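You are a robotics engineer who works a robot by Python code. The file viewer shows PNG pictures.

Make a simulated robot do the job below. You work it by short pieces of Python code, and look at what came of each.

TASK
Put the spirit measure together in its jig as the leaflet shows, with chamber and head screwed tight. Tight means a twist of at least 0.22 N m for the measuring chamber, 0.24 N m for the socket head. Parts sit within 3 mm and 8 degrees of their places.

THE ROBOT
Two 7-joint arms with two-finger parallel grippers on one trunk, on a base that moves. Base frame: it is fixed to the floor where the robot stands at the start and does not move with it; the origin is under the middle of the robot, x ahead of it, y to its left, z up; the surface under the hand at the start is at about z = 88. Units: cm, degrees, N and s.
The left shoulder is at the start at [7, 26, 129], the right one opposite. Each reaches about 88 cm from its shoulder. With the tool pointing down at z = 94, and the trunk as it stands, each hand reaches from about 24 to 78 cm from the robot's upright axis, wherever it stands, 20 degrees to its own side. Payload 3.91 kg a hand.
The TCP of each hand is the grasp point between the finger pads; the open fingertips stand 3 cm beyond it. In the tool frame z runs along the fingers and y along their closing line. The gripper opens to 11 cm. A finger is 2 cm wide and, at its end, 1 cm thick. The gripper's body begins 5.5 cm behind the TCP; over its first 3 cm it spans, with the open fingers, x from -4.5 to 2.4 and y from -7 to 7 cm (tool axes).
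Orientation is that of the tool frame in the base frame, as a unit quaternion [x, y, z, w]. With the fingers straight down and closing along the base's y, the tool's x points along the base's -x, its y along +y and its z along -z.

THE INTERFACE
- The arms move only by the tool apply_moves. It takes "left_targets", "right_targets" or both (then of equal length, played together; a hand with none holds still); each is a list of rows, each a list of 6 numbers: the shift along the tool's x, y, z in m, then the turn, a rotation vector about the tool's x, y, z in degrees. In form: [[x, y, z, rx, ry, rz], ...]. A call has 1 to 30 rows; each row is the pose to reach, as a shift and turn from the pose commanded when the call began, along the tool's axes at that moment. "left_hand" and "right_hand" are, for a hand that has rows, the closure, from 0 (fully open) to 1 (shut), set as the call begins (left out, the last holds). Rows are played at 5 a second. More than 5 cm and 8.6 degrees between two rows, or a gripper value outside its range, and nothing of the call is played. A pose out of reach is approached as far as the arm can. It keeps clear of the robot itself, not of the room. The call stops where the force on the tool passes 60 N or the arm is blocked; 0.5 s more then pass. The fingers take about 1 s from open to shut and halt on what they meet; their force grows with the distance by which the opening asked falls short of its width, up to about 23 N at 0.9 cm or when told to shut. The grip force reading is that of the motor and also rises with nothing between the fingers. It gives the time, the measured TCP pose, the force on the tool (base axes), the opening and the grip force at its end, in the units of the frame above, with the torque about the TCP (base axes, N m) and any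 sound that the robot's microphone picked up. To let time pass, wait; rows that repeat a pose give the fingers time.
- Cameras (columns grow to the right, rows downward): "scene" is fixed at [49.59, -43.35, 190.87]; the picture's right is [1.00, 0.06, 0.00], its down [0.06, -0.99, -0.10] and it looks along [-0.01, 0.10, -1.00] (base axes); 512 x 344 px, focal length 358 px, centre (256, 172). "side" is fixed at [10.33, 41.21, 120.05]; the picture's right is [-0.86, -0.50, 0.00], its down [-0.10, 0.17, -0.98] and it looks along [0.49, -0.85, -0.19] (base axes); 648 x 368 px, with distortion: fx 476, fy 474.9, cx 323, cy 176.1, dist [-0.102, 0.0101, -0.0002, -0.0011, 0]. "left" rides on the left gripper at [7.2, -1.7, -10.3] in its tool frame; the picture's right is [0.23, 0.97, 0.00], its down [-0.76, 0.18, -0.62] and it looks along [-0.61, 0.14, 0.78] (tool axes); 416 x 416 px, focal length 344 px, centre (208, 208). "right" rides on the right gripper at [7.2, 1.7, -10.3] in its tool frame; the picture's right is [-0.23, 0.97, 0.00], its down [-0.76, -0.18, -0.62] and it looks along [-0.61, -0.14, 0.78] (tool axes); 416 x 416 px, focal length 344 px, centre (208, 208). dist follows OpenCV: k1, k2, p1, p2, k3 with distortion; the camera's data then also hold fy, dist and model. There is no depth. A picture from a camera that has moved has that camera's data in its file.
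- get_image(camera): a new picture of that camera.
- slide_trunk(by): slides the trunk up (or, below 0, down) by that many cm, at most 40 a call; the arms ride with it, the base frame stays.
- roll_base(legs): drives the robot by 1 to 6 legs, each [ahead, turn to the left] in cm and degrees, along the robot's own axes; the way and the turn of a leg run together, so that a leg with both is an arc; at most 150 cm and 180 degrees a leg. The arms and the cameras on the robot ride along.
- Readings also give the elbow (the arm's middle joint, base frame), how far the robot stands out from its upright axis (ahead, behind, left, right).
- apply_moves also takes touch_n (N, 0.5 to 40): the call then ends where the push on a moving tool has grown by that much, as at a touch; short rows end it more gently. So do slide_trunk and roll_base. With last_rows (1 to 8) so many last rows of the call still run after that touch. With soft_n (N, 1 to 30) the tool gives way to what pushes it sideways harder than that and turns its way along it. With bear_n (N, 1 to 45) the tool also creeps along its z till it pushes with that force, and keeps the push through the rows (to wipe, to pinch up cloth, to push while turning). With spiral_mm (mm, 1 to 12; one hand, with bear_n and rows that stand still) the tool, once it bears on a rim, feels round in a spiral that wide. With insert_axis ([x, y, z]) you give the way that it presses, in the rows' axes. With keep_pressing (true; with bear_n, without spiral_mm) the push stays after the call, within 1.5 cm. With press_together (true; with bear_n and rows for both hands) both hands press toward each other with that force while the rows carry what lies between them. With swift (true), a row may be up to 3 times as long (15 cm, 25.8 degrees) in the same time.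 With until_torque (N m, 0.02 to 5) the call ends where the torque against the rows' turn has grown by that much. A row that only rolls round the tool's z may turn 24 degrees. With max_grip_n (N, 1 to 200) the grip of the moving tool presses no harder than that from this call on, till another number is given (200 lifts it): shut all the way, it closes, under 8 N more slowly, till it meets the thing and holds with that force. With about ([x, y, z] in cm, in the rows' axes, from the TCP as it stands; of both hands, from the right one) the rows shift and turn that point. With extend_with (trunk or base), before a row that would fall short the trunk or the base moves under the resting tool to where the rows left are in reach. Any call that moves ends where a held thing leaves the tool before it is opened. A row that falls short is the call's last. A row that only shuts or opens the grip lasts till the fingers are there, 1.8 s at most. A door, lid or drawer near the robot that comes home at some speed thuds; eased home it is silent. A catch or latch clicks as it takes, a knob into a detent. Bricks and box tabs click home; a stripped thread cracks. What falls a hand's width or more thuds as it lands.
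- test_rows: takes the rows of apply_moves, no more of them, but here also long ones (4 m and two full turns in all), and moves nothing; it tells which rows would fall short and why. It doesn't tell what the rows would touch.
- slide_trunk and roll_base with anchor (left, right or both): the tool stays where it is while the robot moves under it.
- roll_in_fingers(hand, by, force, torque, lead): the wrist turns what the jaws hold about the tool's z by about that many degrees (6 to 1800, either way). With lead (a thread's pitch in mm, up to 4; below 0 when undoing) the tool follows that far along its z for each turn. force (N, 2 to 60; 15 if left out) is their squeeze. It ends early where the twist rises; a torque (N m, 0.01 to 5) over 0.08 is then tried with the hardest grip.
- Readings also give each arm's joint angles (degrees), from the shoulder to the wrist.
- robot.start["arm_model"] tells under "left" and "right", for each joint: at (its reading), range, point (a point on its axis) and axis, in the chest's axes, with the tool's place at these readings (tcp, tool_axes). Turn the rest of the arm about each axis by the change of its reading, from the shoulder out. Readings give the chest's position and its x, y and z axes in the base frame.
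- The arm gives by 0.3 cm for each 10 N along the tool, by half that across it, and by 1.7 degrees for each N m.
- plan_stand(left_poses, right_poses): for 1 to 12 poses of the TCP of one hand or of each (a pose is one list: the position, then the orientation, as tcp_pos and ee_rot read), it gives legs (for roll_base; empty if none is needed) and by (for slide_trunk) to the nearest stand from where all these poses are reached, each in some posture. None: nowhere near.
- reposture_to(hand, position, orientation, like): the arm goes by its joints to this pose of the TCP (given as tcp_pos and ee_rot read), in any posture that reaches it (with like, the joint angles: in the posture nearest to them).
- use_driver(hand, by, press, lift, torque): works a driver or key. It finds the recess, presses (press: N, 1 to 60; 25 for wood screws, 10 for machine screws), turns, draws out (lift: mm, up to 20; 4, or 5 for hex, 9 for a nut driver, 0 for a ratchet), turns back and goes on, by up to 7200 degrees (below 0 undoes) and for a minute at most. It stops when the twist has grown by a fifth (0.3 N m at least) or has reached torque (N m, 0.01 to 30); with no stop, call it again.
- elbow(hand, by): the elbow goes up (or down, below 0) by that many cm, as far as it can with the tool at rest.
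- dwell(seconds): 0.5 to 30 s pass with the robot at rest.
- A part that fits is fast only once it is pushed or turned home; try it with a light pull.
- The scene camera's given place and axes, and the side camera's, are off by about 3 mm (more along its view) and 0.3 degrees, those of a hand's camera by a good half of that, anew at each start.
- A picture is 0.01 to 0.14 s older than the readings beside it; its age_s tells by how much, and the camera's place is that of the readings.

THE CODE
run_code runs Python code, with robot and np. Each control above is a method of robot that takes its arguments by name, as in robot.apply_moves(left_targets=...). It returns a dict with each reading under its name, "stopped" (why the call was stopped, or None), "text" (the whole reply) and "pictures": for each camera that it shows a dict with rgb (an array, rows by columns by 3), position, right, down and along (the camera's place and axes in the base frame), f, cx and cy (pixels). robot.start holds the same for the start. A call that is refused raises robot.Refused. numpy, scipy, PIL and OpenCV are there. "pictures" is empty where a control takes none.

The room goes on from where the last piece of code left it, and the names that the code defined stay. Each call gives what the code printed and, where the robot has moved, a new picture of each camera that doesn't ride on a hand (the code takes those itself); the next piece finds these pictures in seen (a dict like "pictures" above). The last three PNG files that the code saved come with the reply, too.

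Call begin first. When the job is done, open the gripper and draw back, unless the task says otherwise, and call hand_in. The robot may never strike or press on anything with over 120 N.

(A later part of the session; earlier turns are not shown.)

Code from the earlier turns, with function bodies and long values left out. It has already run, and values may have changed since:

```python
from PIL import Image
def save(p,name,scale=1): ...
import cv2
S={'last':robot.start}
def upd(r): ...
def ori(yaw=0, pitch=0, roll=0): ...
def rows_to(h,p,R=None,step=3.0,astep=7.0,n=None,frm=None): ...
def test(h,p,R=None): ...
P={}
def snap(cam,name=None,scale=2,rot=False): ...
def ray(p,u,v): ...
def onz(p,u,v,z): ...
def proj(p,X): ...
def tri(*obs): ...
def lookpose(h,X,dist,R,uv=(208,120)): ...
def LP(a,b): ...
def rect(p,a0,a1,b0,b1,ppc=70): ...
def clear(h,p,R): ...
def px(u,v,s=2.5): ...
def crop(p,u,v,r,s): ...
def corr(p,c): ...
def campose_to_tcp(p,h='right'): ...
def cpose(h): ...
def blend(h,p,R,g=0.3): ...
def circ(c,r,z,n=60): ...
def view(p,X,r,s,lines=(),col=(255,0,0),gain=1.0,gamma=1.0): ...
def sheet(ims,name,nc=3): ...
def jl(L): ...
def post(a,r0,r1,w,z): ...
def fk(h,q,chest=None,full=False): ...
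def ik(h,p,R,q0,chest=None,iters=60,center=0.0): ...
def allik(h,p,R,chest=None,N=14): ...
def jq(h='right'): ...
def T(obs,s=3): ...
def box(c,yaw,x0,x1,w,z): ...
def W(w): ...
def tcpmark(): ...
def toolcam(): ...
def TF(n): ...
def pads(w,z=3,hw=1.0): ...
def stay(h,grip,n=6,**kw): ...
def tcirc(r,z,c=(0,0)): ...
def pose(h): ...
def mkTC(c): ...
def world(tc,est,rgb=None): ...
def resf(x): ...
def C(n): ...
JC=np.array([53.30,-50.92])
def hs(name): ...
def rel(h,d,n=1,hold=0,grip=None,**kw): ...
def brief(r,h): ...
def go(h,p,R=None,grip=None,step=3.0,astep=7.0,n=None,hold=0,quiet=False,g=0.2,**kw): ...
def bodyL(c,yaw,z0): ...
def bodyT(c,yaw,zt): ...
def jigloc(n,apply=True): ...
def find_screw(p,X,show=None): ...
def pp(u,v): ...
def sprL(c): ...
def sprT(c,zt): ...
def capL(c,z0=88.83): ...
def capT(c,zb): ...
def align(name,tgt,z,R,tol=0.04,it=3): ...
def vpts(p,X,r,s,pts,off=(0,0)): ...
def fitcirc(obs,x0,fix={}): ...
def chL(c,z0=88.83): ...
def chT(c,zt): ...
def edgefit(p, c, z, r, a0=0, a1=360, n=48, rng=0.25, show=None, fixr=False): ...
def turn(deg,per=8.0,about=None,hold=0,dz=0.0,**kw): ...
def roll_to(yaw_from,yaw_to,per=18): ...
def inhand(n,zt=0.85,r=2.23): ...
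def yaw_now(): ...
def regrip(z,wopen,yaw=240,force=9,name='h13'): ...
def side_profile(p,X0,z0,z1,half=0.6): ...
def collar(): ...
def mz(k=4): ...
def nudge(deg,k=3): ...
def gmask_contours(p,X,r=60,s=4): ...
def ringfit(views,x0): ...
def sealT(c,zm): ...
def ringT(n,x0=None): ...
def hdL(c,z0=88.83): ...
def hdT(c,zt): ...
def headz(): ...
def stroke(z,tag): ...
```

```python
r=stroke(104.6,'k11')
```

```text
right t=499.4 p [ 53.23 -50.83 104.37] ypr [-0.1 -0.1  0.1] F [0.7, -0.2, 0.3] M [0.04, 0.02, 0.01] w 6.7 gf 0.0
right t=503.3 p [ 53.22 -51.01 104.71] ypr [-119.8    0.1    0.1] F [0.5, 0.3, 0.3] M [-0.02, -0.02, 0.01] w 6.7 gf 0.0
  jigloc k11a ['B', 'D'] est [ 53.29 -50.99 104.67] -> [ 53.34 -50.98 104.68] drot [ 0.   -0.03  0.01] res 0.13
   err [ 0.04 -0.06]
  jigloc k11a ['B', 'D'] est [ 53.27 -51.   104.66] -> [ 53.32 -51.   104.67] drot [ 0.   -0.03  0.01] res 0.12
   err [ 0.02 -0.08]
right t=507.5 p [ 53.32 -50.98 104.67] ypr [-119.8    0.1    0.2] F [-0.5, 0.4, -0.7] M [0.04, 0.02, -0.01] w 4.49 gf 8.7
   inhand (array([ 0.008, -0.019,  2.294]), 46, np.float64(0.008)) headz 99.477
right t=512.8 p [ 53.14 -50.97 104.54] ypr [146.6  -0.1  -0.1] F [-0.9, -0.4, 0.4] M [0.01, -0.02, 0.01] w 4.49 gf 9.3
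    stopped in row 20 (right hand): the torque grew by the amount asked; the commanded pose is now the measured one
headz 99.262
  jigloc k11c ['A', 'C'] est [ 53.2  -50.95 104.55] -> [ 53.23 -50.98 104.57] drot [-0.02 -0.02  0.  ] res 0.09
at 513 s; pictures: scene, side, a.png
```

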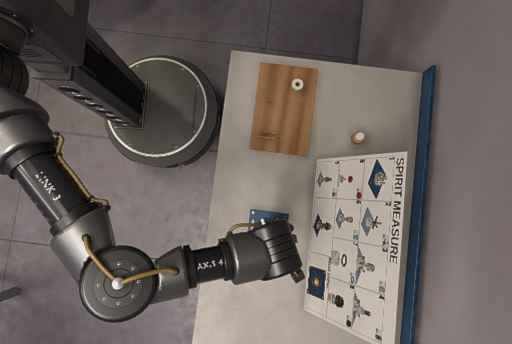

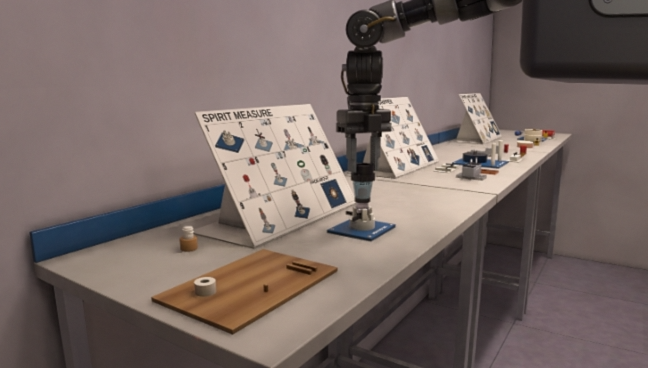

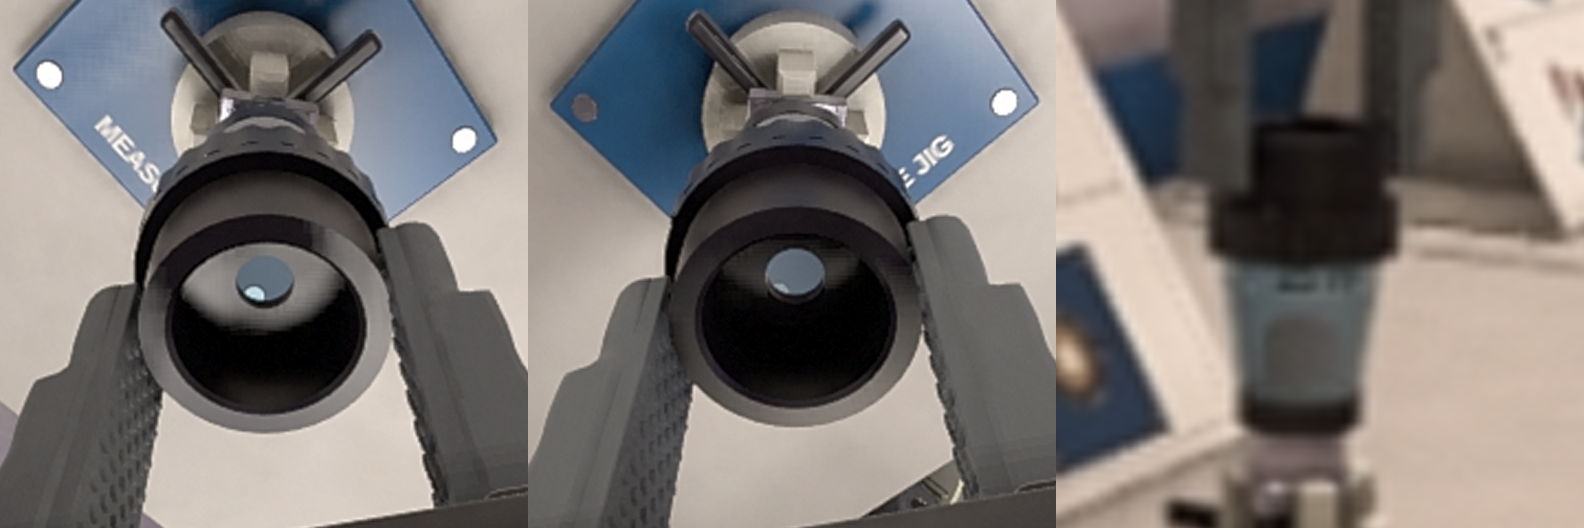

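```python
stay('right',1.0,n=4,max_grip_n=22)
for i in range(10):
    m=nudge(1.5)
    if m>0.2: break
for i in range(14):
    if m>0.30: break
    m=nudge(1.0)
print(mz(6))
```

```text
right t=513.6 p [ 53.15 -50.97 104.54] ypr [146.6  -0.1  -0.1] F [0.0, 0.3, 0.4] M [-0.01, 0.01, -0.04] w 4.47 gf 22.8
yaw 145.0 Mz [0.08 0.08 0.07 0.06] mean 0.073 F [-0.1, -0.2, 0.8] Mxy [-0.01, 0.06] w 4.47  
yaw 143.4 Mz [0.13 0.09 0.07 0.07] mean 0.090 F [-0.3, 0.5, 1.2] Mxy [0.03, 0.02] w 4.47  
yaw 141.9 Mz [0.14 0.11 0.07 0.08] mean 0.100 F [0.4, -0.1, 0.9] Mxy [0.05, -0.02] w 4.47  
yaw 140.6 Mz [0.09 0.09 0.08 0.1 ] mean 0.090 F [0.6, -0.5, 0.7] Mxy [0.0, 0.01] w 4.47  
yaw 139.0 Mz [0.16 0.1  0.11 0.09] mean 0.115 F [0.7, -0.2, 0.8] Mxy [0.01, 0.02] w 4.47  
yaw 137.7 Mz [0.14 0.09 0.08 0.12] mean 0.107 F [-1.3, -0.7, 1.2] Mxy [-0.02, 0.02] w 4.47  
yaw 136.3 Mz [0.12 0.09 0.1  0.1 ] mean 0.103 F [0.0, -0.5, 1.1] Mxy [0.01, 0.02] w 4.47  
yaw 134.7 Mz [0.1  0.09 0.09 0.09] mean 0.092 F [0.1, 0.0, 0.6] Mxy [0.04, 0.02] w 4.47  
yaw 133.1 Mz [0.12 0.13 0.11 0.1 ] mean 0.115 F [0.0, 1.1, 1.0] Mxy [0.06, 0.04] w 4.47  
yaw 131.8 Mz [0.13 0.15 0.11 0.1 ] mean 0.122 F [0.3, 0.8, 0.3] Mxy [0.02, 0.03] w 4.47  
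yaw 130.7 Mz [0.19 0.15 0.11 0.15] mean 0.150 F [0.2, 0.6, -0.1] Mxy [-0.01, 0.02] w 4.47  
yaw 129.8 Mz [0.16 0.14 0.15 0.11] mean 0.140 F [-1.0, -1.4, 0.0] Mxy [0.01, 0.0] w 4.47  
yaw 128.9 Mz [0.15 0.1  0.13 0.12] mean 0.125 F [0.3, -0.3, 0.2] Mxy [-0.04, 0.02] w 4.47  
yaw 127.8 Mz [0.19 0.16 0.14 0.11] mean 0.150 F [0.9, -0.5, 0.9] Mxy [-0.01, 0.03] w 4.47  
yaw 126.8 Mz [0.14 0.13 0.15 0.13] mean 0.138 F [-0.4, -0.1, 0.4] Mxy [0.01, 0.0] w 4.47  
yaw 125.6 Mz [0.22 0.18 0.16 0.15] mean 0.178 F [-0.8, 0.2, 0.8] Mxy [-0.02, 0.02] w 4.47  
yaw 124.8 Mz [0.17 0.12 0.14 0.11] mean 0.135 F [0.8, 1.1, 0.4] Mxy [-0.04, -0.01] w 4.47  
yaw 123.6 Mz [0.19 0.18 0.15 0.16] mean 0.170 F [0.0, 1.2, 0.5] Mxy [0.05, 0.0] w 4.47  
yaw 122.9 Mz [0.19 0.14 0.14 0.14] mean 0.153 F [0.0, 0.5, 0.4] Mxy [-0.02, 0.0] w 4.47  
yaw 121.8 Mz [0.22 0.2  0.17 0.18] mean 0.193 F [0.0, 0.1, 0.3] Mxy [0.13, 0.03] w 4.47  
yaw 120.6 Mz [0.26 0.21 0.16 0.15] mean 0.195 F [-1.0, -0.5, 0.6] Mxy [-0.02, 0.02] w 4.47  
yaw 119.7 Mz [0.2  0.19 0.16 0.14] mean 0.173 F [-0.7, 0.0, 0.8] Mxy [0.0, -0.01] w 4.47  
yaw 118.7 Mz [0.21 0.2  0.14 0.15] mean 0.175 F [-0.3, -0.1, -0.3] Mxy [0.06, 0.04] w 4.47  
yaw 118.0 Mz [0.22 0.17 0.2  0.14] mean 0.183 F [0.4, -0.2, -0.2] Mxy [0.0, 0.01] w 4.47  
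[0.17 0.2  0.17 0.13 0.17 0.15]
at 555 s; pictures: scene, side
```

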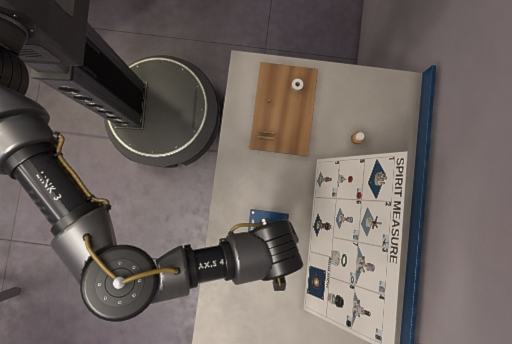

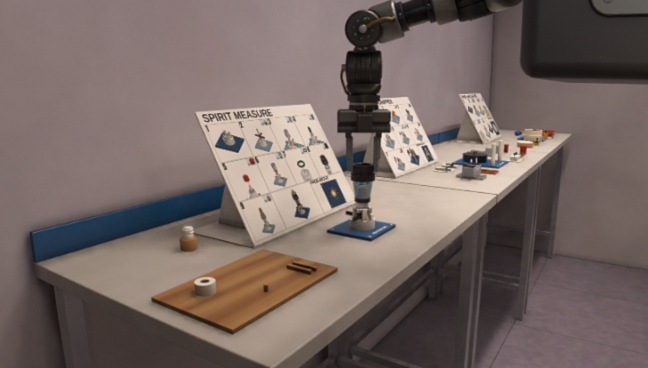

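```python
def nudge2(deg,k=5):
    rows=[[0,0,0,0,0,deg*i/4] for i in range(1,5)]+[[0,0,0,0,0,deg]]
    r=upd(robot.apply_moves(right_targets=rows))
    v=np.r_[r['right_moment'][2],mz(k)]
    print('yaw %.1f'%yaw_now(),'Mz',v,'settled %.3f'%v[2:].mean(),'F',S['last']['right_ft_force'],'w',S['last']['right_grip_width'],r['stopped'] or '', 'HEARD '+r['text'][r['text'].find('heard'):][:40] if 'heard' in r['text'] else '')
    return v[2:].mean(),v.max()
hs('k12'); s0=snap('side')
for i in range(14):
    m,mx=nudge2(2.0)
    if m>0.255 or mx>0.36: break
hs('k13'); s1=snap('side')
sheet([view(TF(n),[0,0,4],110,2.4,[],gamma=0.7) for n in('k12','k13')]+[view(s1,[*JC,99],33,8)],'a.png',3)
```

```text
yaw 115.8 Mz [0.25 0.24 0.19 0.21 0.15 0.17] settled 0.180 F [-0.7, -0.4, 0.8] w 4.47  
yaw 113.7 Mz [0.26 0.25 0.18 0.19 0.19 0.19] settled 0.188 F [0.3, 1.0, 1.3] w 4.47  
yaw 111.9 Mz [0.29 0.2  0.18 0.2  0.21 0.16] settled 0.188 F [-0.1, -0.6, 0.3] w 4.47  
yaw 109.5 Mz [0.29 0.27 0.22 0.22 0.17 0.21] settled 0.205 F [0.1, 0.6, 1.0] w 4.47  
yaw 107.8 Mz [0.25 0.22 0.21 0.2  0.2  0.2 ] settled 0.203 F [-0.7, 0.8, -0.6] w 4.47  
yaw 106.1 Mz [0.27 0.22 0.24 0.2  0.2  0.18] settled 0.205 F [0.1, 0.8, 0.5] w 4.47  
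yaw 103.7 Mz [0.33 0.27 0.26 0.26 0.22 0.22] settled 0.240 F [-0.8, -0.1, 0.4] w 4.47  
yaw 101.7 Mz [0.37 0.29 0.22 0.27 0.2  0.22] settled 0.227 F [-1.0, 1.8, 0.8] w 4.47
at 576 s; pictures: scene, side, a.png
```

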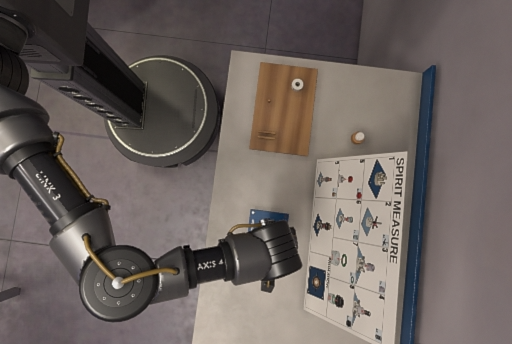

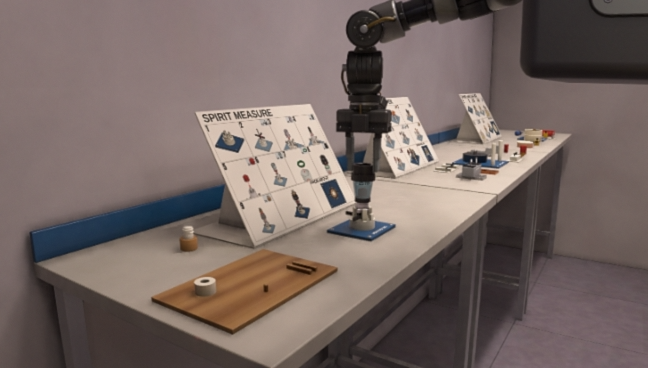

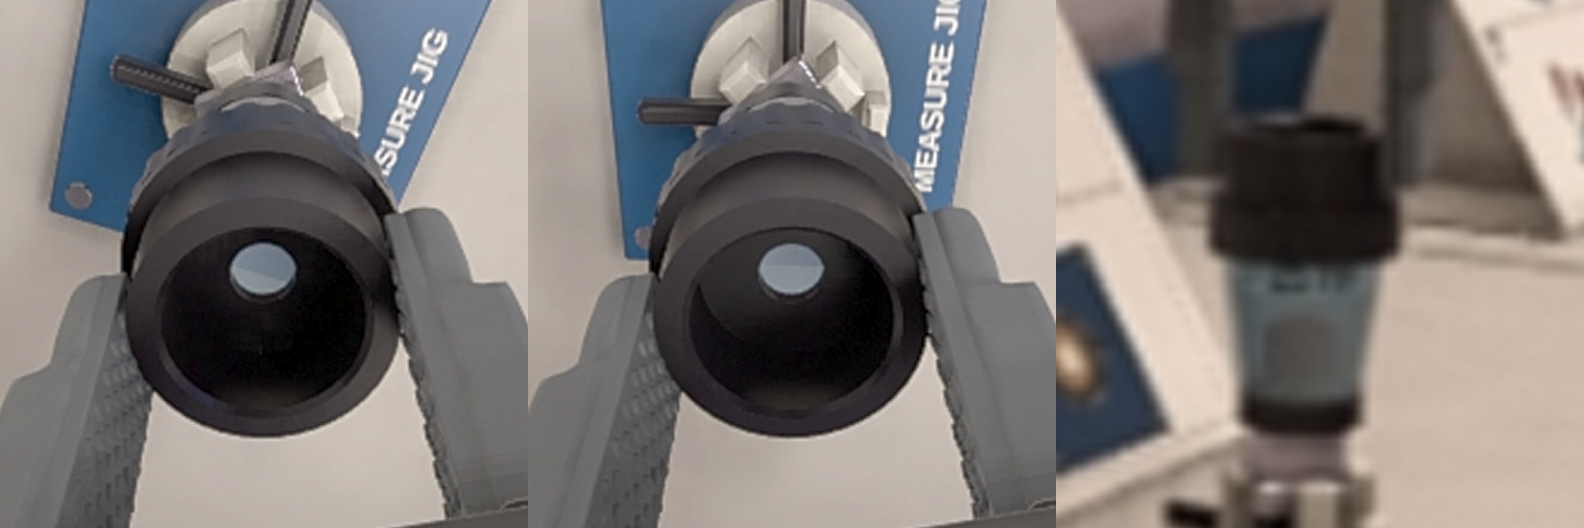

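```python
hist=[]
for i in range(26):
    m,mx=nudge2(1.0,k=5); hist.append(m)
    if np.mean(hist[-2:])>0.295 or mx>0.42: break
print(mz(8))
```

```text
yaw 100.9 Mz [0.21 0.21 0.21 0.2  0.16 0.19] settled 0.190 F [1.6, 0.4, -0.3] w 4.47  
yaw 100.0 Mz [0.22 0.2  0.24 0.21 0.18 0.19] settled 0.205 F [2.5, -0.1, 0.7] w 4.47  
yaw 98.8 Mz [0.28 0.23 0.3  0.21 0.23 0.24] settled 0.245 F [0.8, 0.3, 1.1] w 4.47  
yaw 97.9 Mz [0.24 0.27 0.24 0.2  0.22 0.18] settled 0.210 F [0.9, 0.8, 2.2] w 4.47  
yaw 96.6 Mz [0.34 0.28 0.25 0.2  0.19 0.21] settled 0.212 F [0.9, 1.3, 2.5] w 4.47  
yaw 96.0 Mz [0.25 0.22 0.22 0.25 0.25 0.2 ] settled 0.230 F [2.4, -0.4, 2.3] w 4.47  
yaw 94.8 Mz [0.23 0.21 0.23 0.27 0.2  0.19] settled 0.222 F [1.1, 0.5, 2.8] w 4.47  
yaw 93.7 Mz [0.28 0.26 0.25 0.23 0.19 0.23] settled 0.225 F [0.8, 0.1, 0.3] w 4.47  
yaw 92.8 Mz [0.24 0.22 0.24 0.24 0.21 0.18] settled 0.217 F [1.2, 1.6, 0.3] w 4.47  
yaw 91.6 Mz [0.28 0.28 0.25 0.23 0.23 0.2 ] settled 0.227 F [1.4, 0.8, 2.2] w 4.47  
yaw 90.8 Mz [0.22 0.25 0.23 0.2  0.21 0.21] settled 0.212 F [0.8, 0.2, 1.0] w 4.47  
yaw 89.8 Mz [0.3  0.25 0.26 0.21 0.23 0.19] settled 0.222 F [1.9, 0.5, 1.1] w 4.47  
yaw 88.9 Mz [0.24 0.22 0.23 0.22 0.21 0.21] settled 0.217 F [1.2, 0.4, 0.7] w 4.47  
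yaw 87.9 Mz [0.27 0.25 0.26 0.24 0.25 0.21] settled 0.240 F [0.7, 0.8, 2.8] w 4.47  
yaw 87.1 Mz [0.25 0.23 0.22 0.18 0.19 0.22] settled 0.203 F [2.1, -0.1, 0.4] w 4.47  
yaw 85.9 Mz [0.28 0.3  0.28 0.25 0.26 0.24] settled 0.258 F [2.0, 1.8, -0.1] w 4.47  
yaw 84.8 Mz [0.3  0.27 0.3  0.27 0.24 0.24] settled 0.263 F [1.1, -0.2, 1.1] w 4.47  
yaw 83.7 Mz [0.33 0.32 0.29 0.27 0.28 0.29] settled 0.283 F [0.7, 0.8, 0.4] w 4.47  
yaw 83.0 Mz [0.23 0.25 0.23 0.22 0.21 0.19] settled 0.213 F [-0.4, 0.8, 3.2] w 4.47  
yaw 81.9 Mz [0.28 0.26 0.26 0.24 0.25 0.26] settled 0.253 F [1.7, -0.6, 2.9] w 4.47  
yaw 80.9 Mz [0.3  0.27 0.25 0.25 0.23 0.2 ] settled 0.232 F [1.9, 0.7, 3.0] w 4.47  
yaw 79.9 Mz [0.32 0.3  0.3  0.26 0.28 0.24] settled 0.270 F [-0.3, 1.1, -0.1] w 4.47  
yaw 78.8 Mz [0.28 0.28 0.26 0.24 0.24 0.25] settled 0.247 F [1.4, 1.2, 0.2] w 4.47  
yaw 77.7 Mz [0.32 0.31 0.32 0.26 0.27 0.25] settled 0.275 F [1.0, 1.2, 0.9] w 4.47  
yaw 77.1 Mz [0.29 0.28 0.26 0.24 0.24 0.19] settled 0.232 F [0.9, -0.5, 0.9] w 4.47  
yaw 76.2 Mz [0.29 0.27 0.24 0.26 0.23 0.24] settled 0.242 F [1.4, 0.4, 0.3] w 4.47  
[0.23 0.23 0.23 0.24 0.22 0.17 0.23 0.2 ]
at 649 s; pictures: scene, side
```

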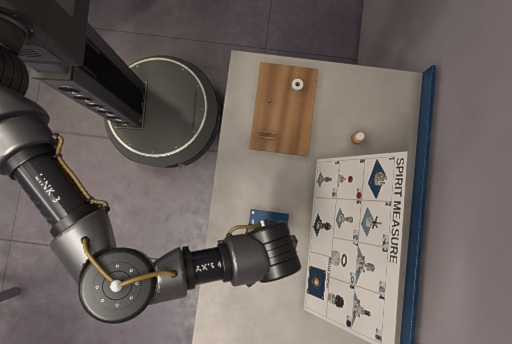

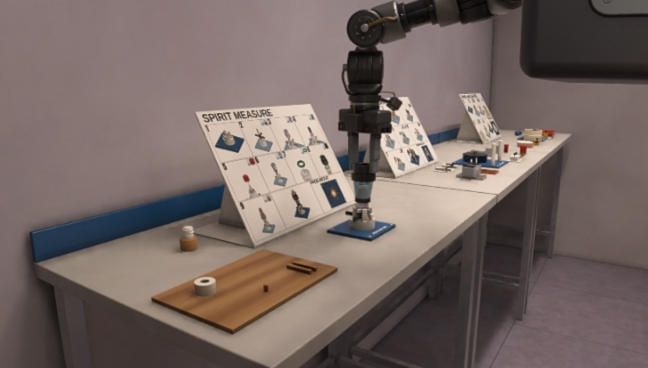

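```python
hs('k14'); s2=snap('side')
def unwrap(n,r=2.6,z0=3.3,z1=5.6,a0=-65,a1=65,ppd=8,ppc=70):
    A,Z=np.meshgrid(np.radians(np.arange(a0,a1,1/ppd)),np.arange(z1,z0,-1/ppc))
    X=np.c_[r*np.cos(A.ravel()),r*np.sin(A.ravel()),Z.ravel()]; uv=proj(TF(n),X).astype(np.float32)
    im=cv2.remap(P[n]['rgb'],uv[:,0].reshape(A.shape),uv[:,1].reshape(A.shape),cv2.INTER_CUBIC)
    return np.clip(255*(im/255.)**0.55*1.2,0,255).astype(np.uint8)
Image.fromarray(np.vstack([unwrap(n) for n in('k11b','k11c','k12','k13','k14')])).save('a.png')
sheet([view(s_,[*JC,97],26,10,[],gamma=0.8) for s_ in(s0,s1,s2)],'b.png',3)
```

```text
at 649 s; pictures: a.png, b.png
```

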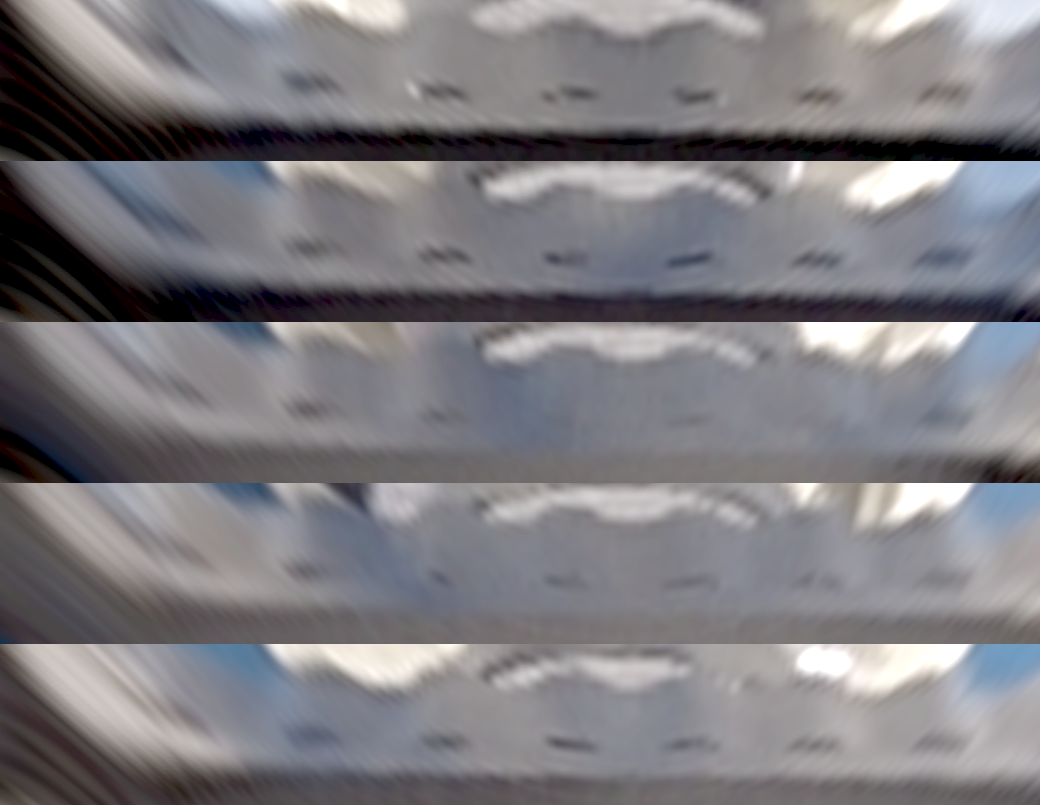

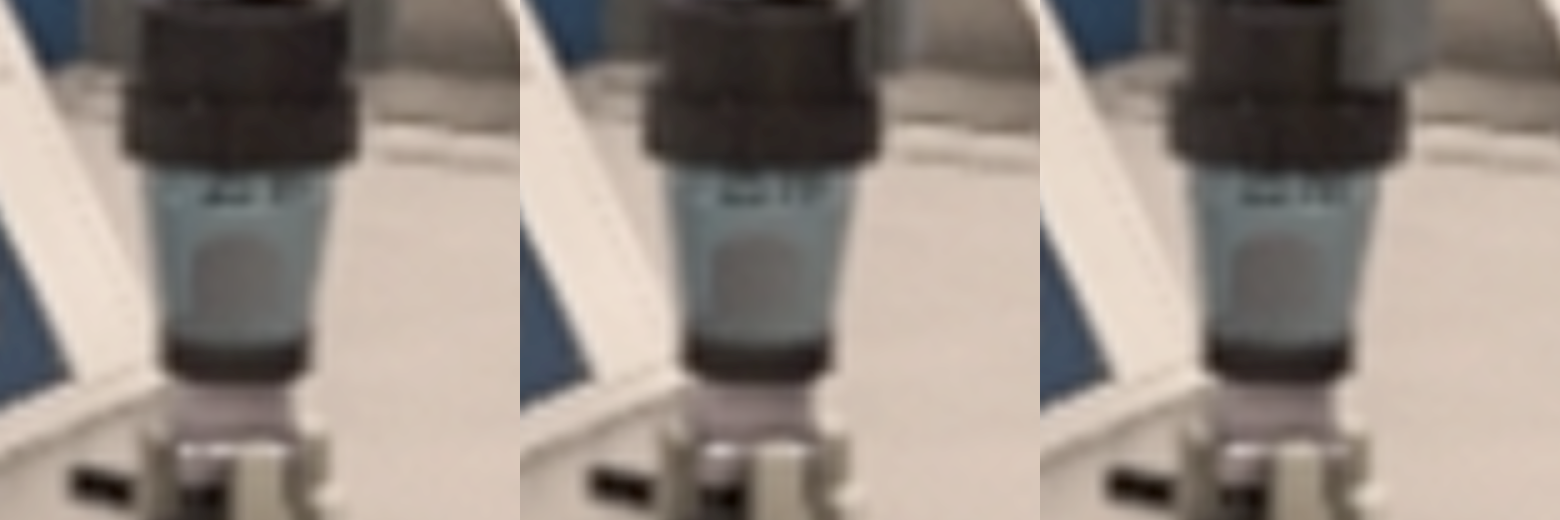

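```python
for i in range(4):
    r=upd(robot.dwell(seconds=4)); v=np.r_[r['right_moment'][2],mz(7)]
    print(r['clock'],v,'mean %.3f'%v.mean(),'yaw %.2f'%yaw_now(),S['last']['right_joint angles'][6])
```

```text
652.5 [0.19 0.19 0.2  0.17 0.14 0.17 0.18 0.15] mean 0.174 yaw 75.87 35.7
658.6 [0.13 0.17 0.16 0.17 0.2  0.12 0.16 0.16] mean 0.159 yaw 75.87 35.7
664.7 [0.15 0.14 0.13 0.19 0.13 0.13 0.14 0.15] mean 0.145 yaw 75.87 35.7
670.8 [0.14 0.13 0.15 0.17 0.13 0.18 0.16 0.16] mean 0.153 yaw 75.87 35.7
at 673 s; pictures: scene, side
```

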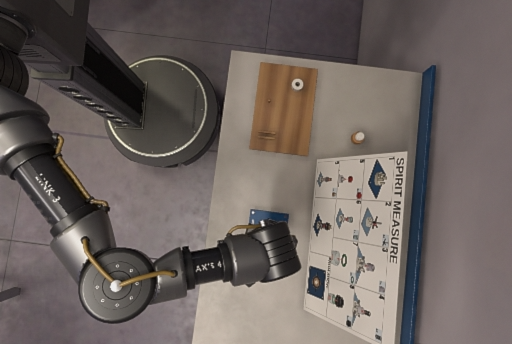

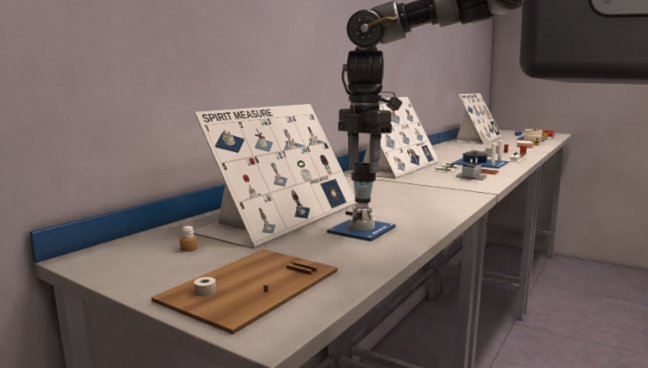

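```python
m,_=nudge2(-1.0,k=5)
m,_=nudge2(-1.0,k=5)
for i in range(2):
    r=upd(robot.dwell(seconds=5)); v=np.r_[r['right_moment'][2],mz(7)]
    print(r['clock'],v,'mean %.3f'%v.mean(),'yaw %.2f'%yaw_now())
```

```text
yaw 76.7 Mz [0.07 0.07 0.04 0.08 0.05 0.06] settled 0.057 F [0.3, 0.4, 0.8] w 4.47  
yaw 77.2 Mz [0.01 0.03 0.01 0.05 0.01 0.02] settled 0.023 F [0.0, -0.5, 0.6] w 4.47  
683.4 [ 0.    0.02  0.03 -0.02  0.05  0.03  0.04  0.01] mean 0.020 yaw 77.18
690.5 [ 0.02  0.01 -0.01  0.06  0.04  0.04  0.04  0.03] mean 0.029 yaw 77.18
at 693 s; pictures: scene, side
```

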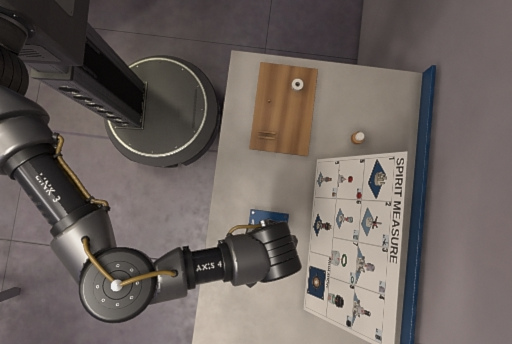

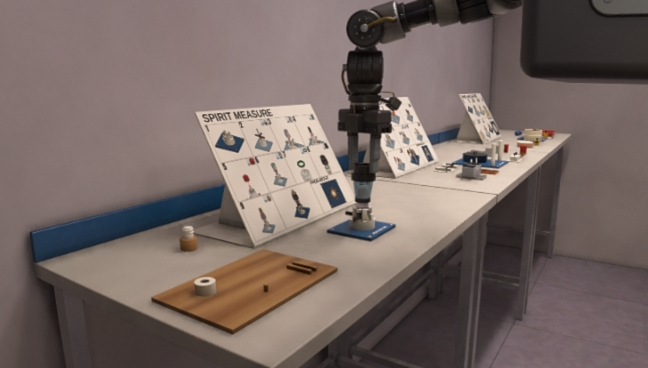

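```python
y0=yaw_now()
r=turn(8,per=0.6,until_torque=0.24)
print('turned %.1f'%(y0-yaw_now()),mz(4))
```

```text
right t=694.5 p [ 52.96 -51.05 104.51] ypr [75.4  0.1 -0.4] F [-0.1, 0.0, 0.9] M [-0.01, -0.01, 0.19] w 4.47 gf 23.2
    stopped in row 6 (right hand): the torque grew by the amount asked; the commanded pose is now the measured one
turned 1.8 [0.16 0.2  0.22 0.17]
at 696 s; pictures: scene, side
```

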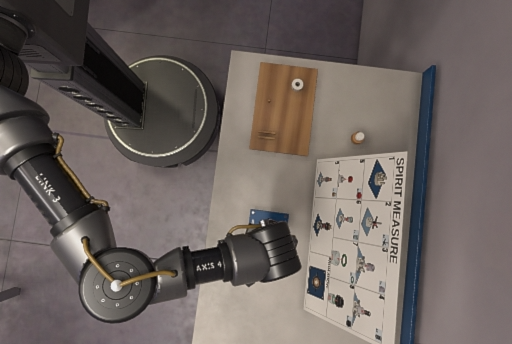

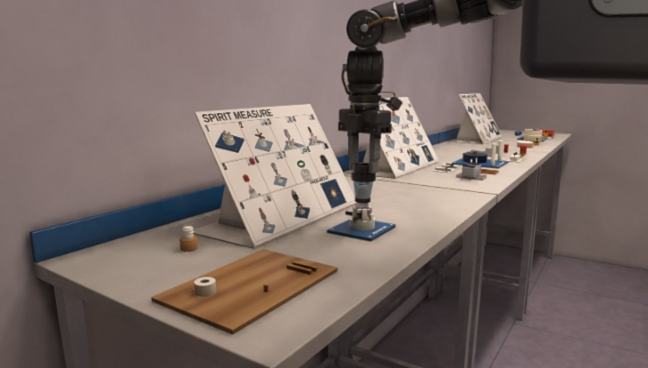

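```python
y0=yaw_now(); b=mz(3).mean(); print(b)
r=turn(5,per=0.5,until_torque=float(0.31-b))
print('turned %.1f'%(y0-yaw_now()),mz(4))
```

```text
0.17
right t=697.9 p [ 53.15 -50.93 104.58] ypr [75.   0.1 -0.4] F [-0.5, -0.1, -0.2] M [0.03, -0.02, 0.21] w 4.47 gf 21.9
    stopped in row 4 (right hand): the torque grew by the amount asked; the commanded pose is now the measured one
turned 0.3 [0.19 0.19 0.16 0.2 ]
at 699 s; pictures: scene, side
```

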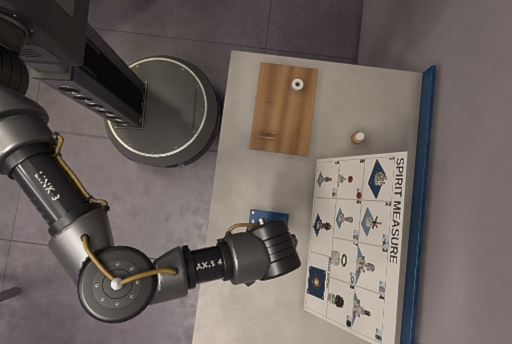

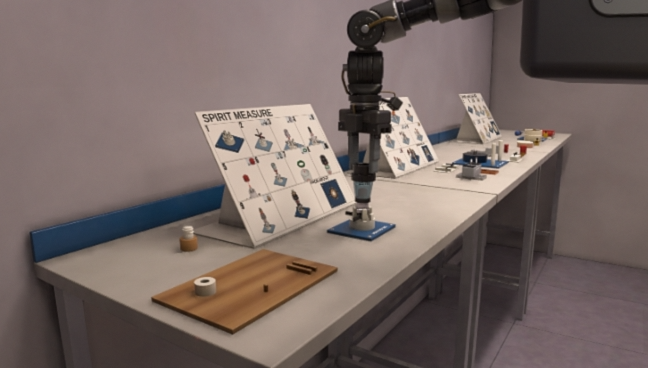

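```python
regrip(104.55,6.7,yaw=146,name='k15')
print(edgefit(C('k15'),JC,102.9,2.28,rng=0.25))
stay('right',1.0,n=5,max_grip_n=22)
hs('k16'); print(edgefit(TF('k16'),(0,0),1.65,2.28,rng=0.25))
rel('right',[0,0,-0.15],n=2,hold=3,g=0)
for i in range(8):
    m,mx=nudge2(0.8,k=3)
    if mx>0.28: break
print(mz(12))
```

```text
right t=700.4 p [ 53.18 -50.95 104.54] ypr [74.6  0.  -0.3] F [0.2, -0.9, 0.7] M [-0.01, -0.01, 0.0] w 6.63 gf 0.0
right t=702.7 p [ 53.41 -50.89 104.5 ] ypr [146.4  -0.2  -0.3] F [0.3, 0.5, 0.8] M [0.02, 0.01, -0.01] w 6.63 gf 0.1
  jigloc k15 ['A', 'C'] est [ 53.45 -50.9  104.47] -> [ 53.41 -50.99 104.51] drot [-0.05  0.02  0.01] res 0.23
   err [ 0.11 -0.07]
  jigloc k15 ['A', 'C'] est [ 53.28 -50.79 104.64] -> [ 53.34 -50.91 104.62] drot [-0.06 -0.03  0.02] res 0.17
   err [0.04 0.01]
(array([ 53.247, -50.854,   2.303]), 47, np.float64(0.007))
right t=706.2 p [ 53.31 -50.78 104.59] ypr [146.2   0.2   0.3] F [-0.2, 0.6, -0.1] M [0.02, 0.03, 0.0] w 4.38 gf 22.9
(array([-0.092, -0.014,  2.299]), 46, np.float64(0.011))
right t=707.3 p [ 53.31 -50.77 104.58] ypr [146.2   0.2   0.3] F [0.4, -0.3, 2.5] M [0.0, -0.01, -0.02] w 4.38 gf 22.8
yaw 145.2 Mz [ 0.    0.01 -0.04 -0.01] settled -0.025 F [0.0, 0.6, 2.4] w 4.38  
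yaw 144.6 Mz [0.02 0.01 0.01 0.01] settled 0.010 F [-1.6, 0.5, 2.3] w 4.38  
yaw 143.7 Mz [ 0.02 -0.01  0.01  0.05] settled 0.030 F [-0.7, -0.6, 2.9] w 4.38  
yaw 142.8 Mz [0.09 0.08 0.1  0.07] settled 0.085 F [-0.7, -0.8, 2.3] w 4.38  
yaw 142.3 Mz [0.2  0.13 0.16 0.15] settled 0.155 F [-0.8, -1.8, 2.3] w 4.38  
yaw 141.5 Mz [0.21 0.19 0.22 0.18] settled 0.200 F [-0.3, -0.1, 2.5] w 4.38  
yaw 140.8 Mz [0.25 0.23 0.21 0.22] settled 0.215 F [-0.1, -1.2, 2.7] w 4.38  
yaw 140.3 Mz [0.28 0.25 0.2  0.23] settled 0.215 F [-0.2, -0.8, 3.2] w 4.38  
[0.22 0.21 0.19 0.2  0.24 0.17 0.24 0.18 0.21 0.21 0.21 0.17]
at 727 s; pictures: scene, side
```

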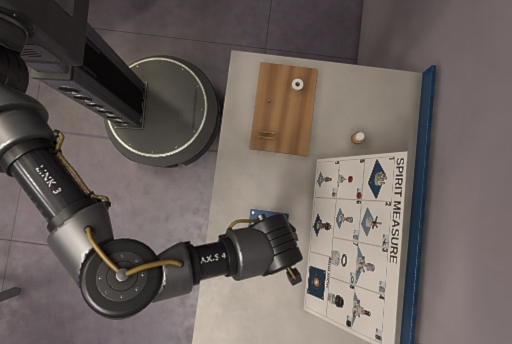

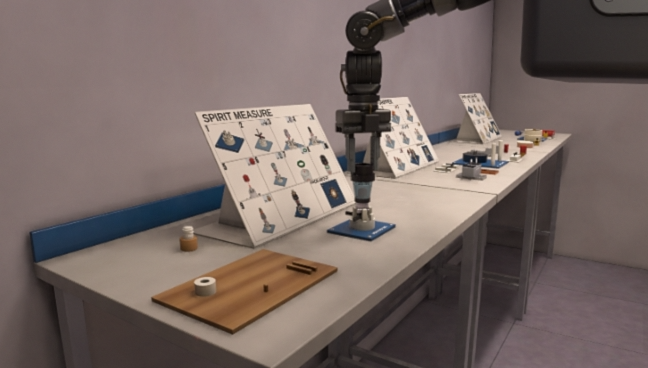

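```python
def heard(r):
    t=r['text']
    if 'heard' in t: print('HEARD',t[t.find('heard'):][:60]); return True
    return False
def step1(deg=1.0):
    r=upd(robot.apply_moves(right_targets=[[0,0,0,0,0,deg*i/3] for i in(1,2,3)]+[[0,0,0,0,0,deg]]))
    return r['right_moment'][2],heard(r) or bool(r['stopped'])
def advance(deg,cap=0.29):
    tr=[]; t0=S['last']['clock']
    for i in range(int(deg)):
        m,bad=step1(); v=mz(2); tr.append(round(float(np.r_[m,v].mean()),2))
        if bad: return False
        k=0
        while v.mean()>cap and k<12:
            r=upd(robot.dwell(seconds=1.5)); heard(r); v=np.r_[r['right_moment'][2],mz(2)]; k+=1
        if k>=12: print('holds',v); break
    print('trace',tr,'secs %.0f'%(S['last']['clock']-t0)); return True
def plateau(n=2,secs=10):
    for i in range(n):
        r=upd(robot.dwell(seconds=secs)); heard(r); v=np.r_[r['right_moment'][2],mz(9)]
        print('   t %.0f yaw %.1f held %.3f'%(r['clock'],yaw_now(),v.mean()),'F',r['right_ft_force'],np.round(pose('right')[0],2))
    return v.mean()
plateau(2)
advance(15); plateau(3)
```

```text
   t 737 yaw 140.0 held 0.168 F [-0.4, 0.3, 2.4] [ 53.3  -50.78 104.58]
   t 750 yaw 140.0 held 0.156 F [-0.3, 0.1, 2.8] [ 53.3  -50.78 104.58]
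trace [0.27, 0.31, 0.3, 0.3, 0.29, 0.33, 0.33, 0.31, 0.33, 0.3, 0.35, 0.3, 0.31, 0.32, 0.3] secs 48
   t 811 yaw 125.2 held 0.188 F [-0.1, 0.2, 1.8] [ 53.34 -50.87 104.48]
   t 823 yaw 125.2 held 0.180 F [-1.1, 0.0, 3.0] [ 53.34 -50.87 104.48]
   t 836 yaw 125.2 held 0.164 F [-0.7, -0.9, 2.4] [ 53.34 -50.87 104.48]
at 839 s; pictures: scene, side
```

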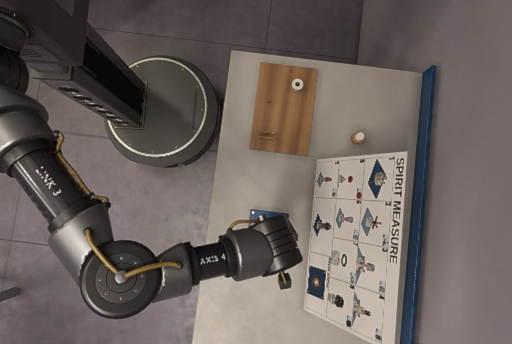

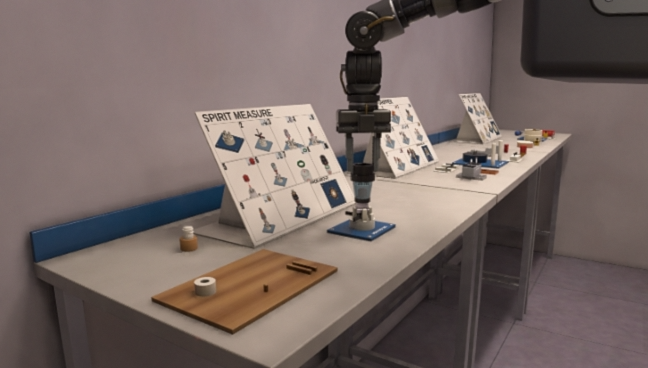

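```python
plateau(5,secs=30)
hs('k17'); s3=snap('side')
Image.fromarray(np.vstack([unwrap(n) for n in('k16','k17')])).save('a.png')
sheet([view(s_,[*JC,97],26,10,[],gamma=0.8) for s_ in(s0,s2,s3)],'b.png',3)
```

```text
t 869 yaw 125.1 held 0.159 F [-0.3, -0.3, 3.6] [ 53.34 -50.87 104.48]
   t 901 yaw 125.1 held 0.139 F [-1.0, -0.7, 3.0] [ 53.34 -50.87 104.47]
   t 934 yaw 125.1 held 0.134 F [-0.3, 0.0, 3.1] [ 53.34 -50.87 104.47]
   t 967 yaw 125.1 held 0.124 F [-0.2, -0.6, 2.5] [ 53.34 -50.87 104.47]
   t 1000 yaw 125.1 held 0.110 F [-0.8, -0.1, 1.8] [ 53.34 -50.87 104.47]
at 1002 s; pictures: scene, side, a.png, b.png
```

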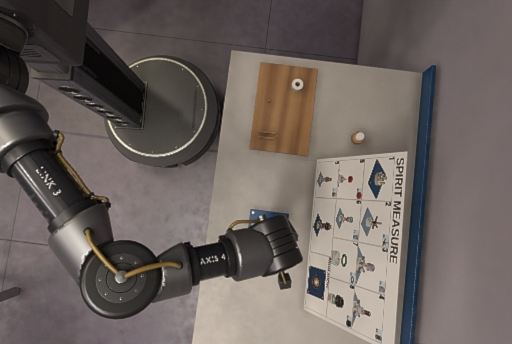

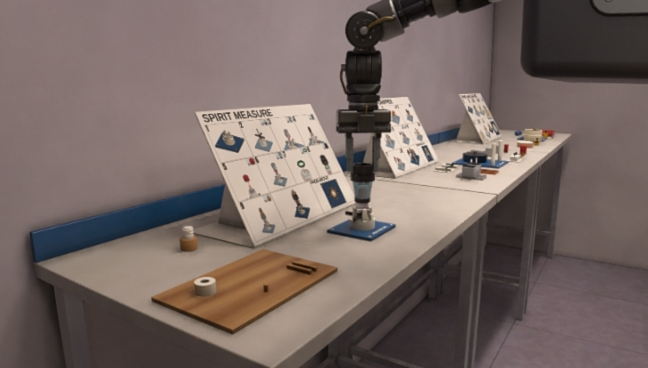

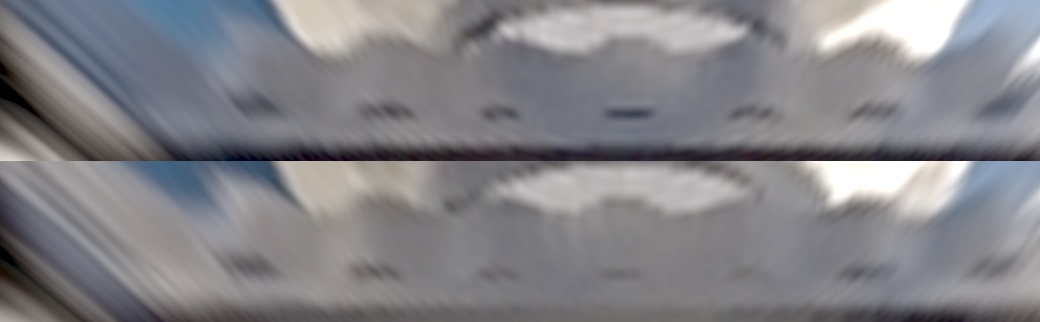

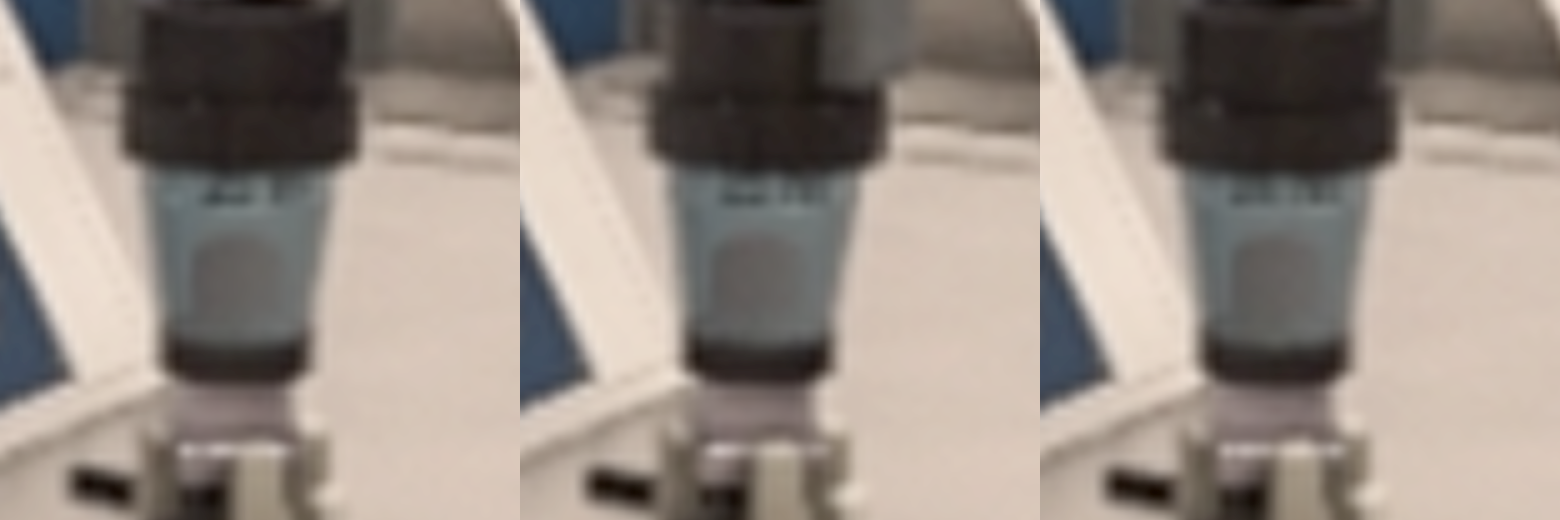

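```python
for j in range(2):
    ok=advance(15,cap=0.30)
    plateau(2,secs=10)
    if not ok: break
print('headz',headz(),'collar',collar())
```

```text
trace [0.2, 0.3, 0.37, 0.34, 0.36, 0.33, 0.32, 0.35, 0.34, 0.35, 0.34, 0.34, 0.35, 0.36, 0.34] secs 52
   t 1064 yaw 110.2 held 0.228 F [0.5, -0.4, 2.6] [ 53.33 -50.87 104.52]
   t 1077 yaw 110.2 held 0.201 F [0.7, 0.1, 2.9] [ 53.33 -50.87 104.52]
trace [0.3, 0.36, 0.35, 0.35, 0.37, 0.34, 0.37, 0.36, 0.36, 0.39, 0.39, 0.4, 0.4, 0.35, 0.41] secs 80
   t 1169 yaw 95.1 held 0.255 F [0.3, -0.4, 3.7] [ 53.28 -50.93 104.54]
   t 1182 yaw 95.1 held 0.242 F [-0.4, -0.9, 2.4] [ 53.28 -50.93 104.54]
headz 99.194 collar 95.008
at 1185 s; pictures: scene, side
```

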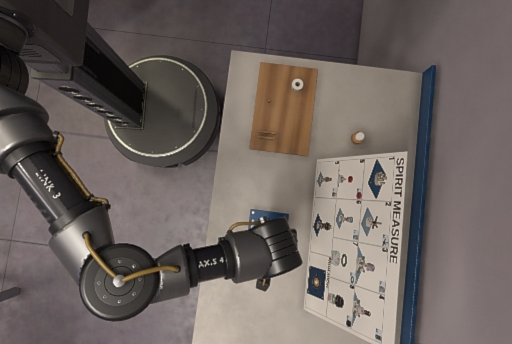

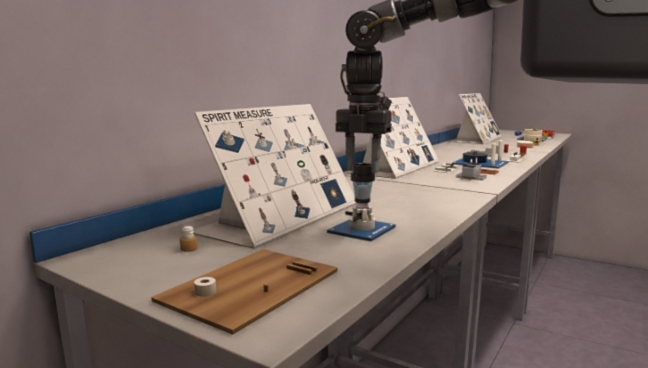

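```python
def advance2(deg,cap=0.32,st=0.5):
    tr=[]; t0=S['last']['clock']
    for i in range(int(deg/st)):
        m,bad=step1(st); v=mz(2); tr.append(round(float(np.r_[m,v].mean()),2))
        if bad: return False
        k=0
        while v.mean()>cap and k<10:
            r=upd(robot.dwell(seconds=2)); heard(r); v=np.r_[r['right_moment'][2],mz(2)]; k+=1
        if k>=10: print('holds',v); break
    print('trace',tr,'secs %.0f'%(S['last']['clock']-t0)); return True
advance2(13); plateau(3,secs=10)
s4=snap('side'); hs('k18')
Image.fromarray(np.vstack([unwrap(n) for n in('k16','k17','k18')])).save('a.png')
sheet([view(s_,[*JC,97],26,10,[],gamma=0.8) for s_ in(s0,s3,s4)],'b.png',3)
```

```text
holds [0.35 0.36 0.34]
trace [0.31, 0.34, 0.31, 0.36, 0.34, 0.33, 0.36, 0.37] secs 54
   t 1248 yaw 91.3 held 0.347 F [-0.4, -1.2, 2.5] [ 53.29 -50.91 104.53]
   t 1261 yaw 91.3 held 0.347 F [-0.7, -1.0, 3.1] [ 53.29 -50.9  104.53]
   t 1274 yaw 91.3 held 0.342 F [0.1, 0.2, 3.2] [ 53.29 -50.9  104.53]
at 1277 s; pictures: scene, side, a.png, b.png
```

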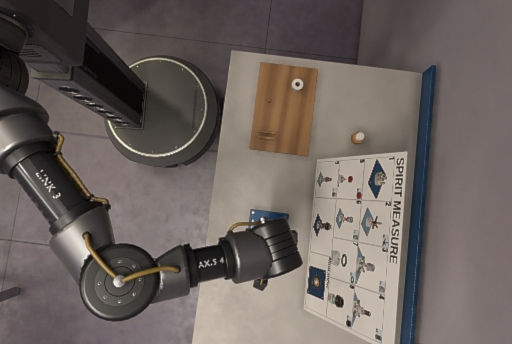

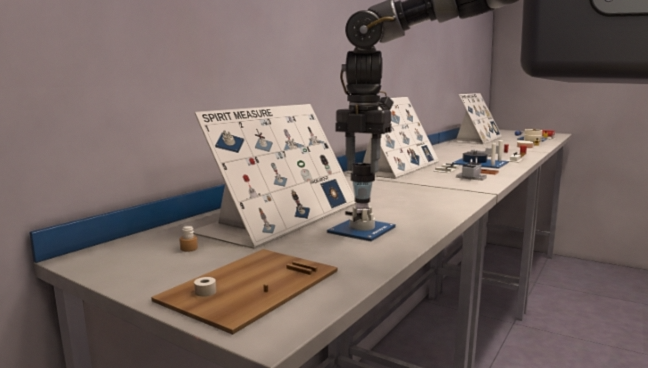

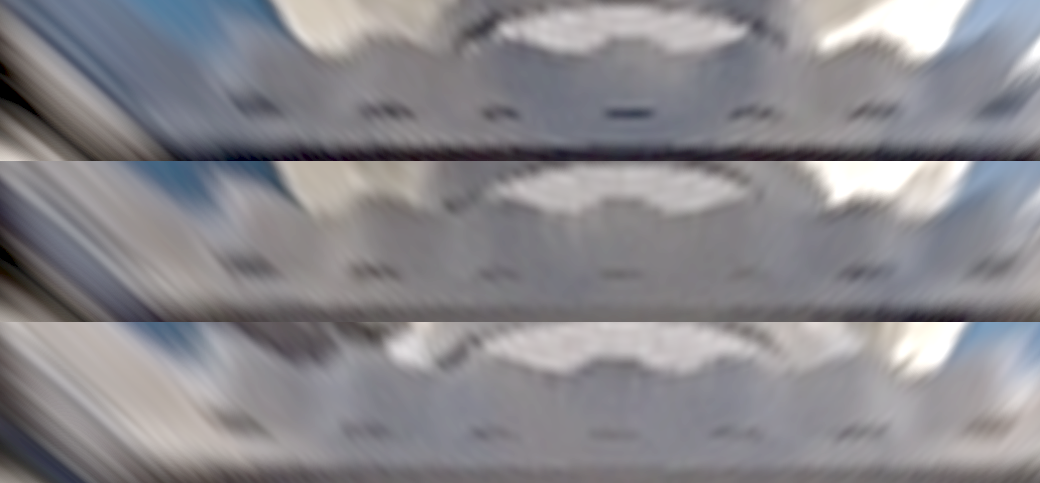

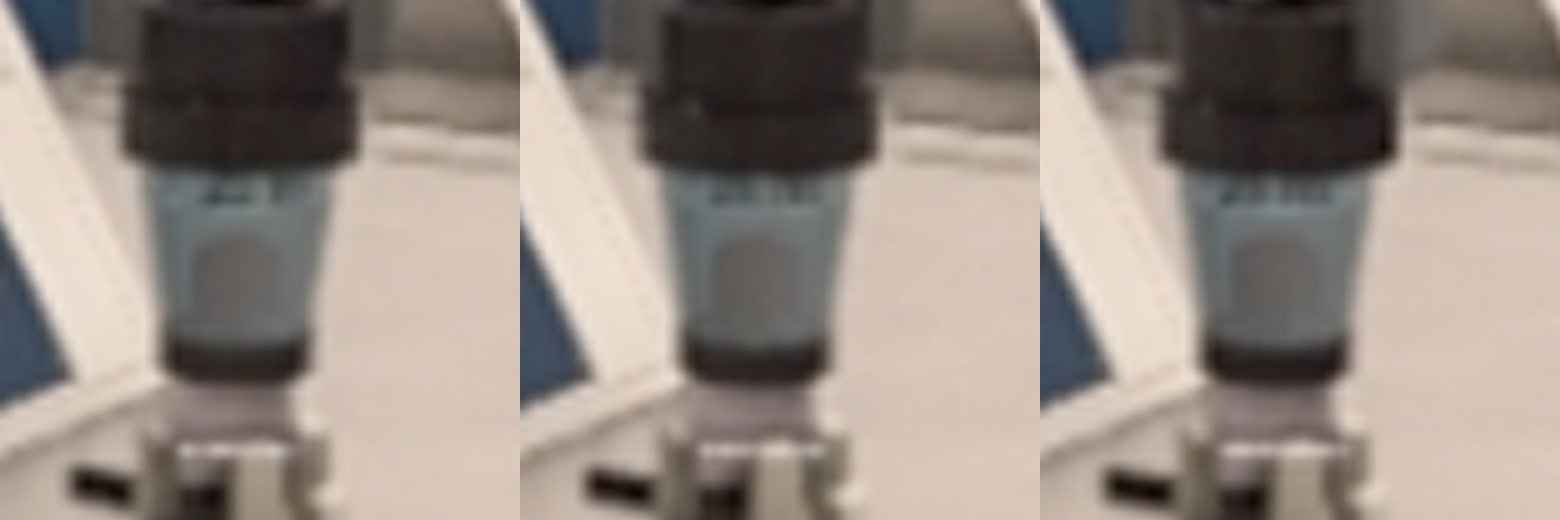

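```python
m,bad=step1(0.5); print(m,mz(3)); plateau(2,secs=8)
```

```text
0.38 [0.43 0.4  0.37]
   t 1286 yaw 91.1 held 0.396 F [0.5, 0.1, 2.5] [ 53.3  -50.93 104.53]
   t 1297 yaw 91.1 held 0.384 F [-0.6, -0.2, 1.4] [ 53.3  -50.94 104.53]
at 1300 s; pictures: scene, side
```

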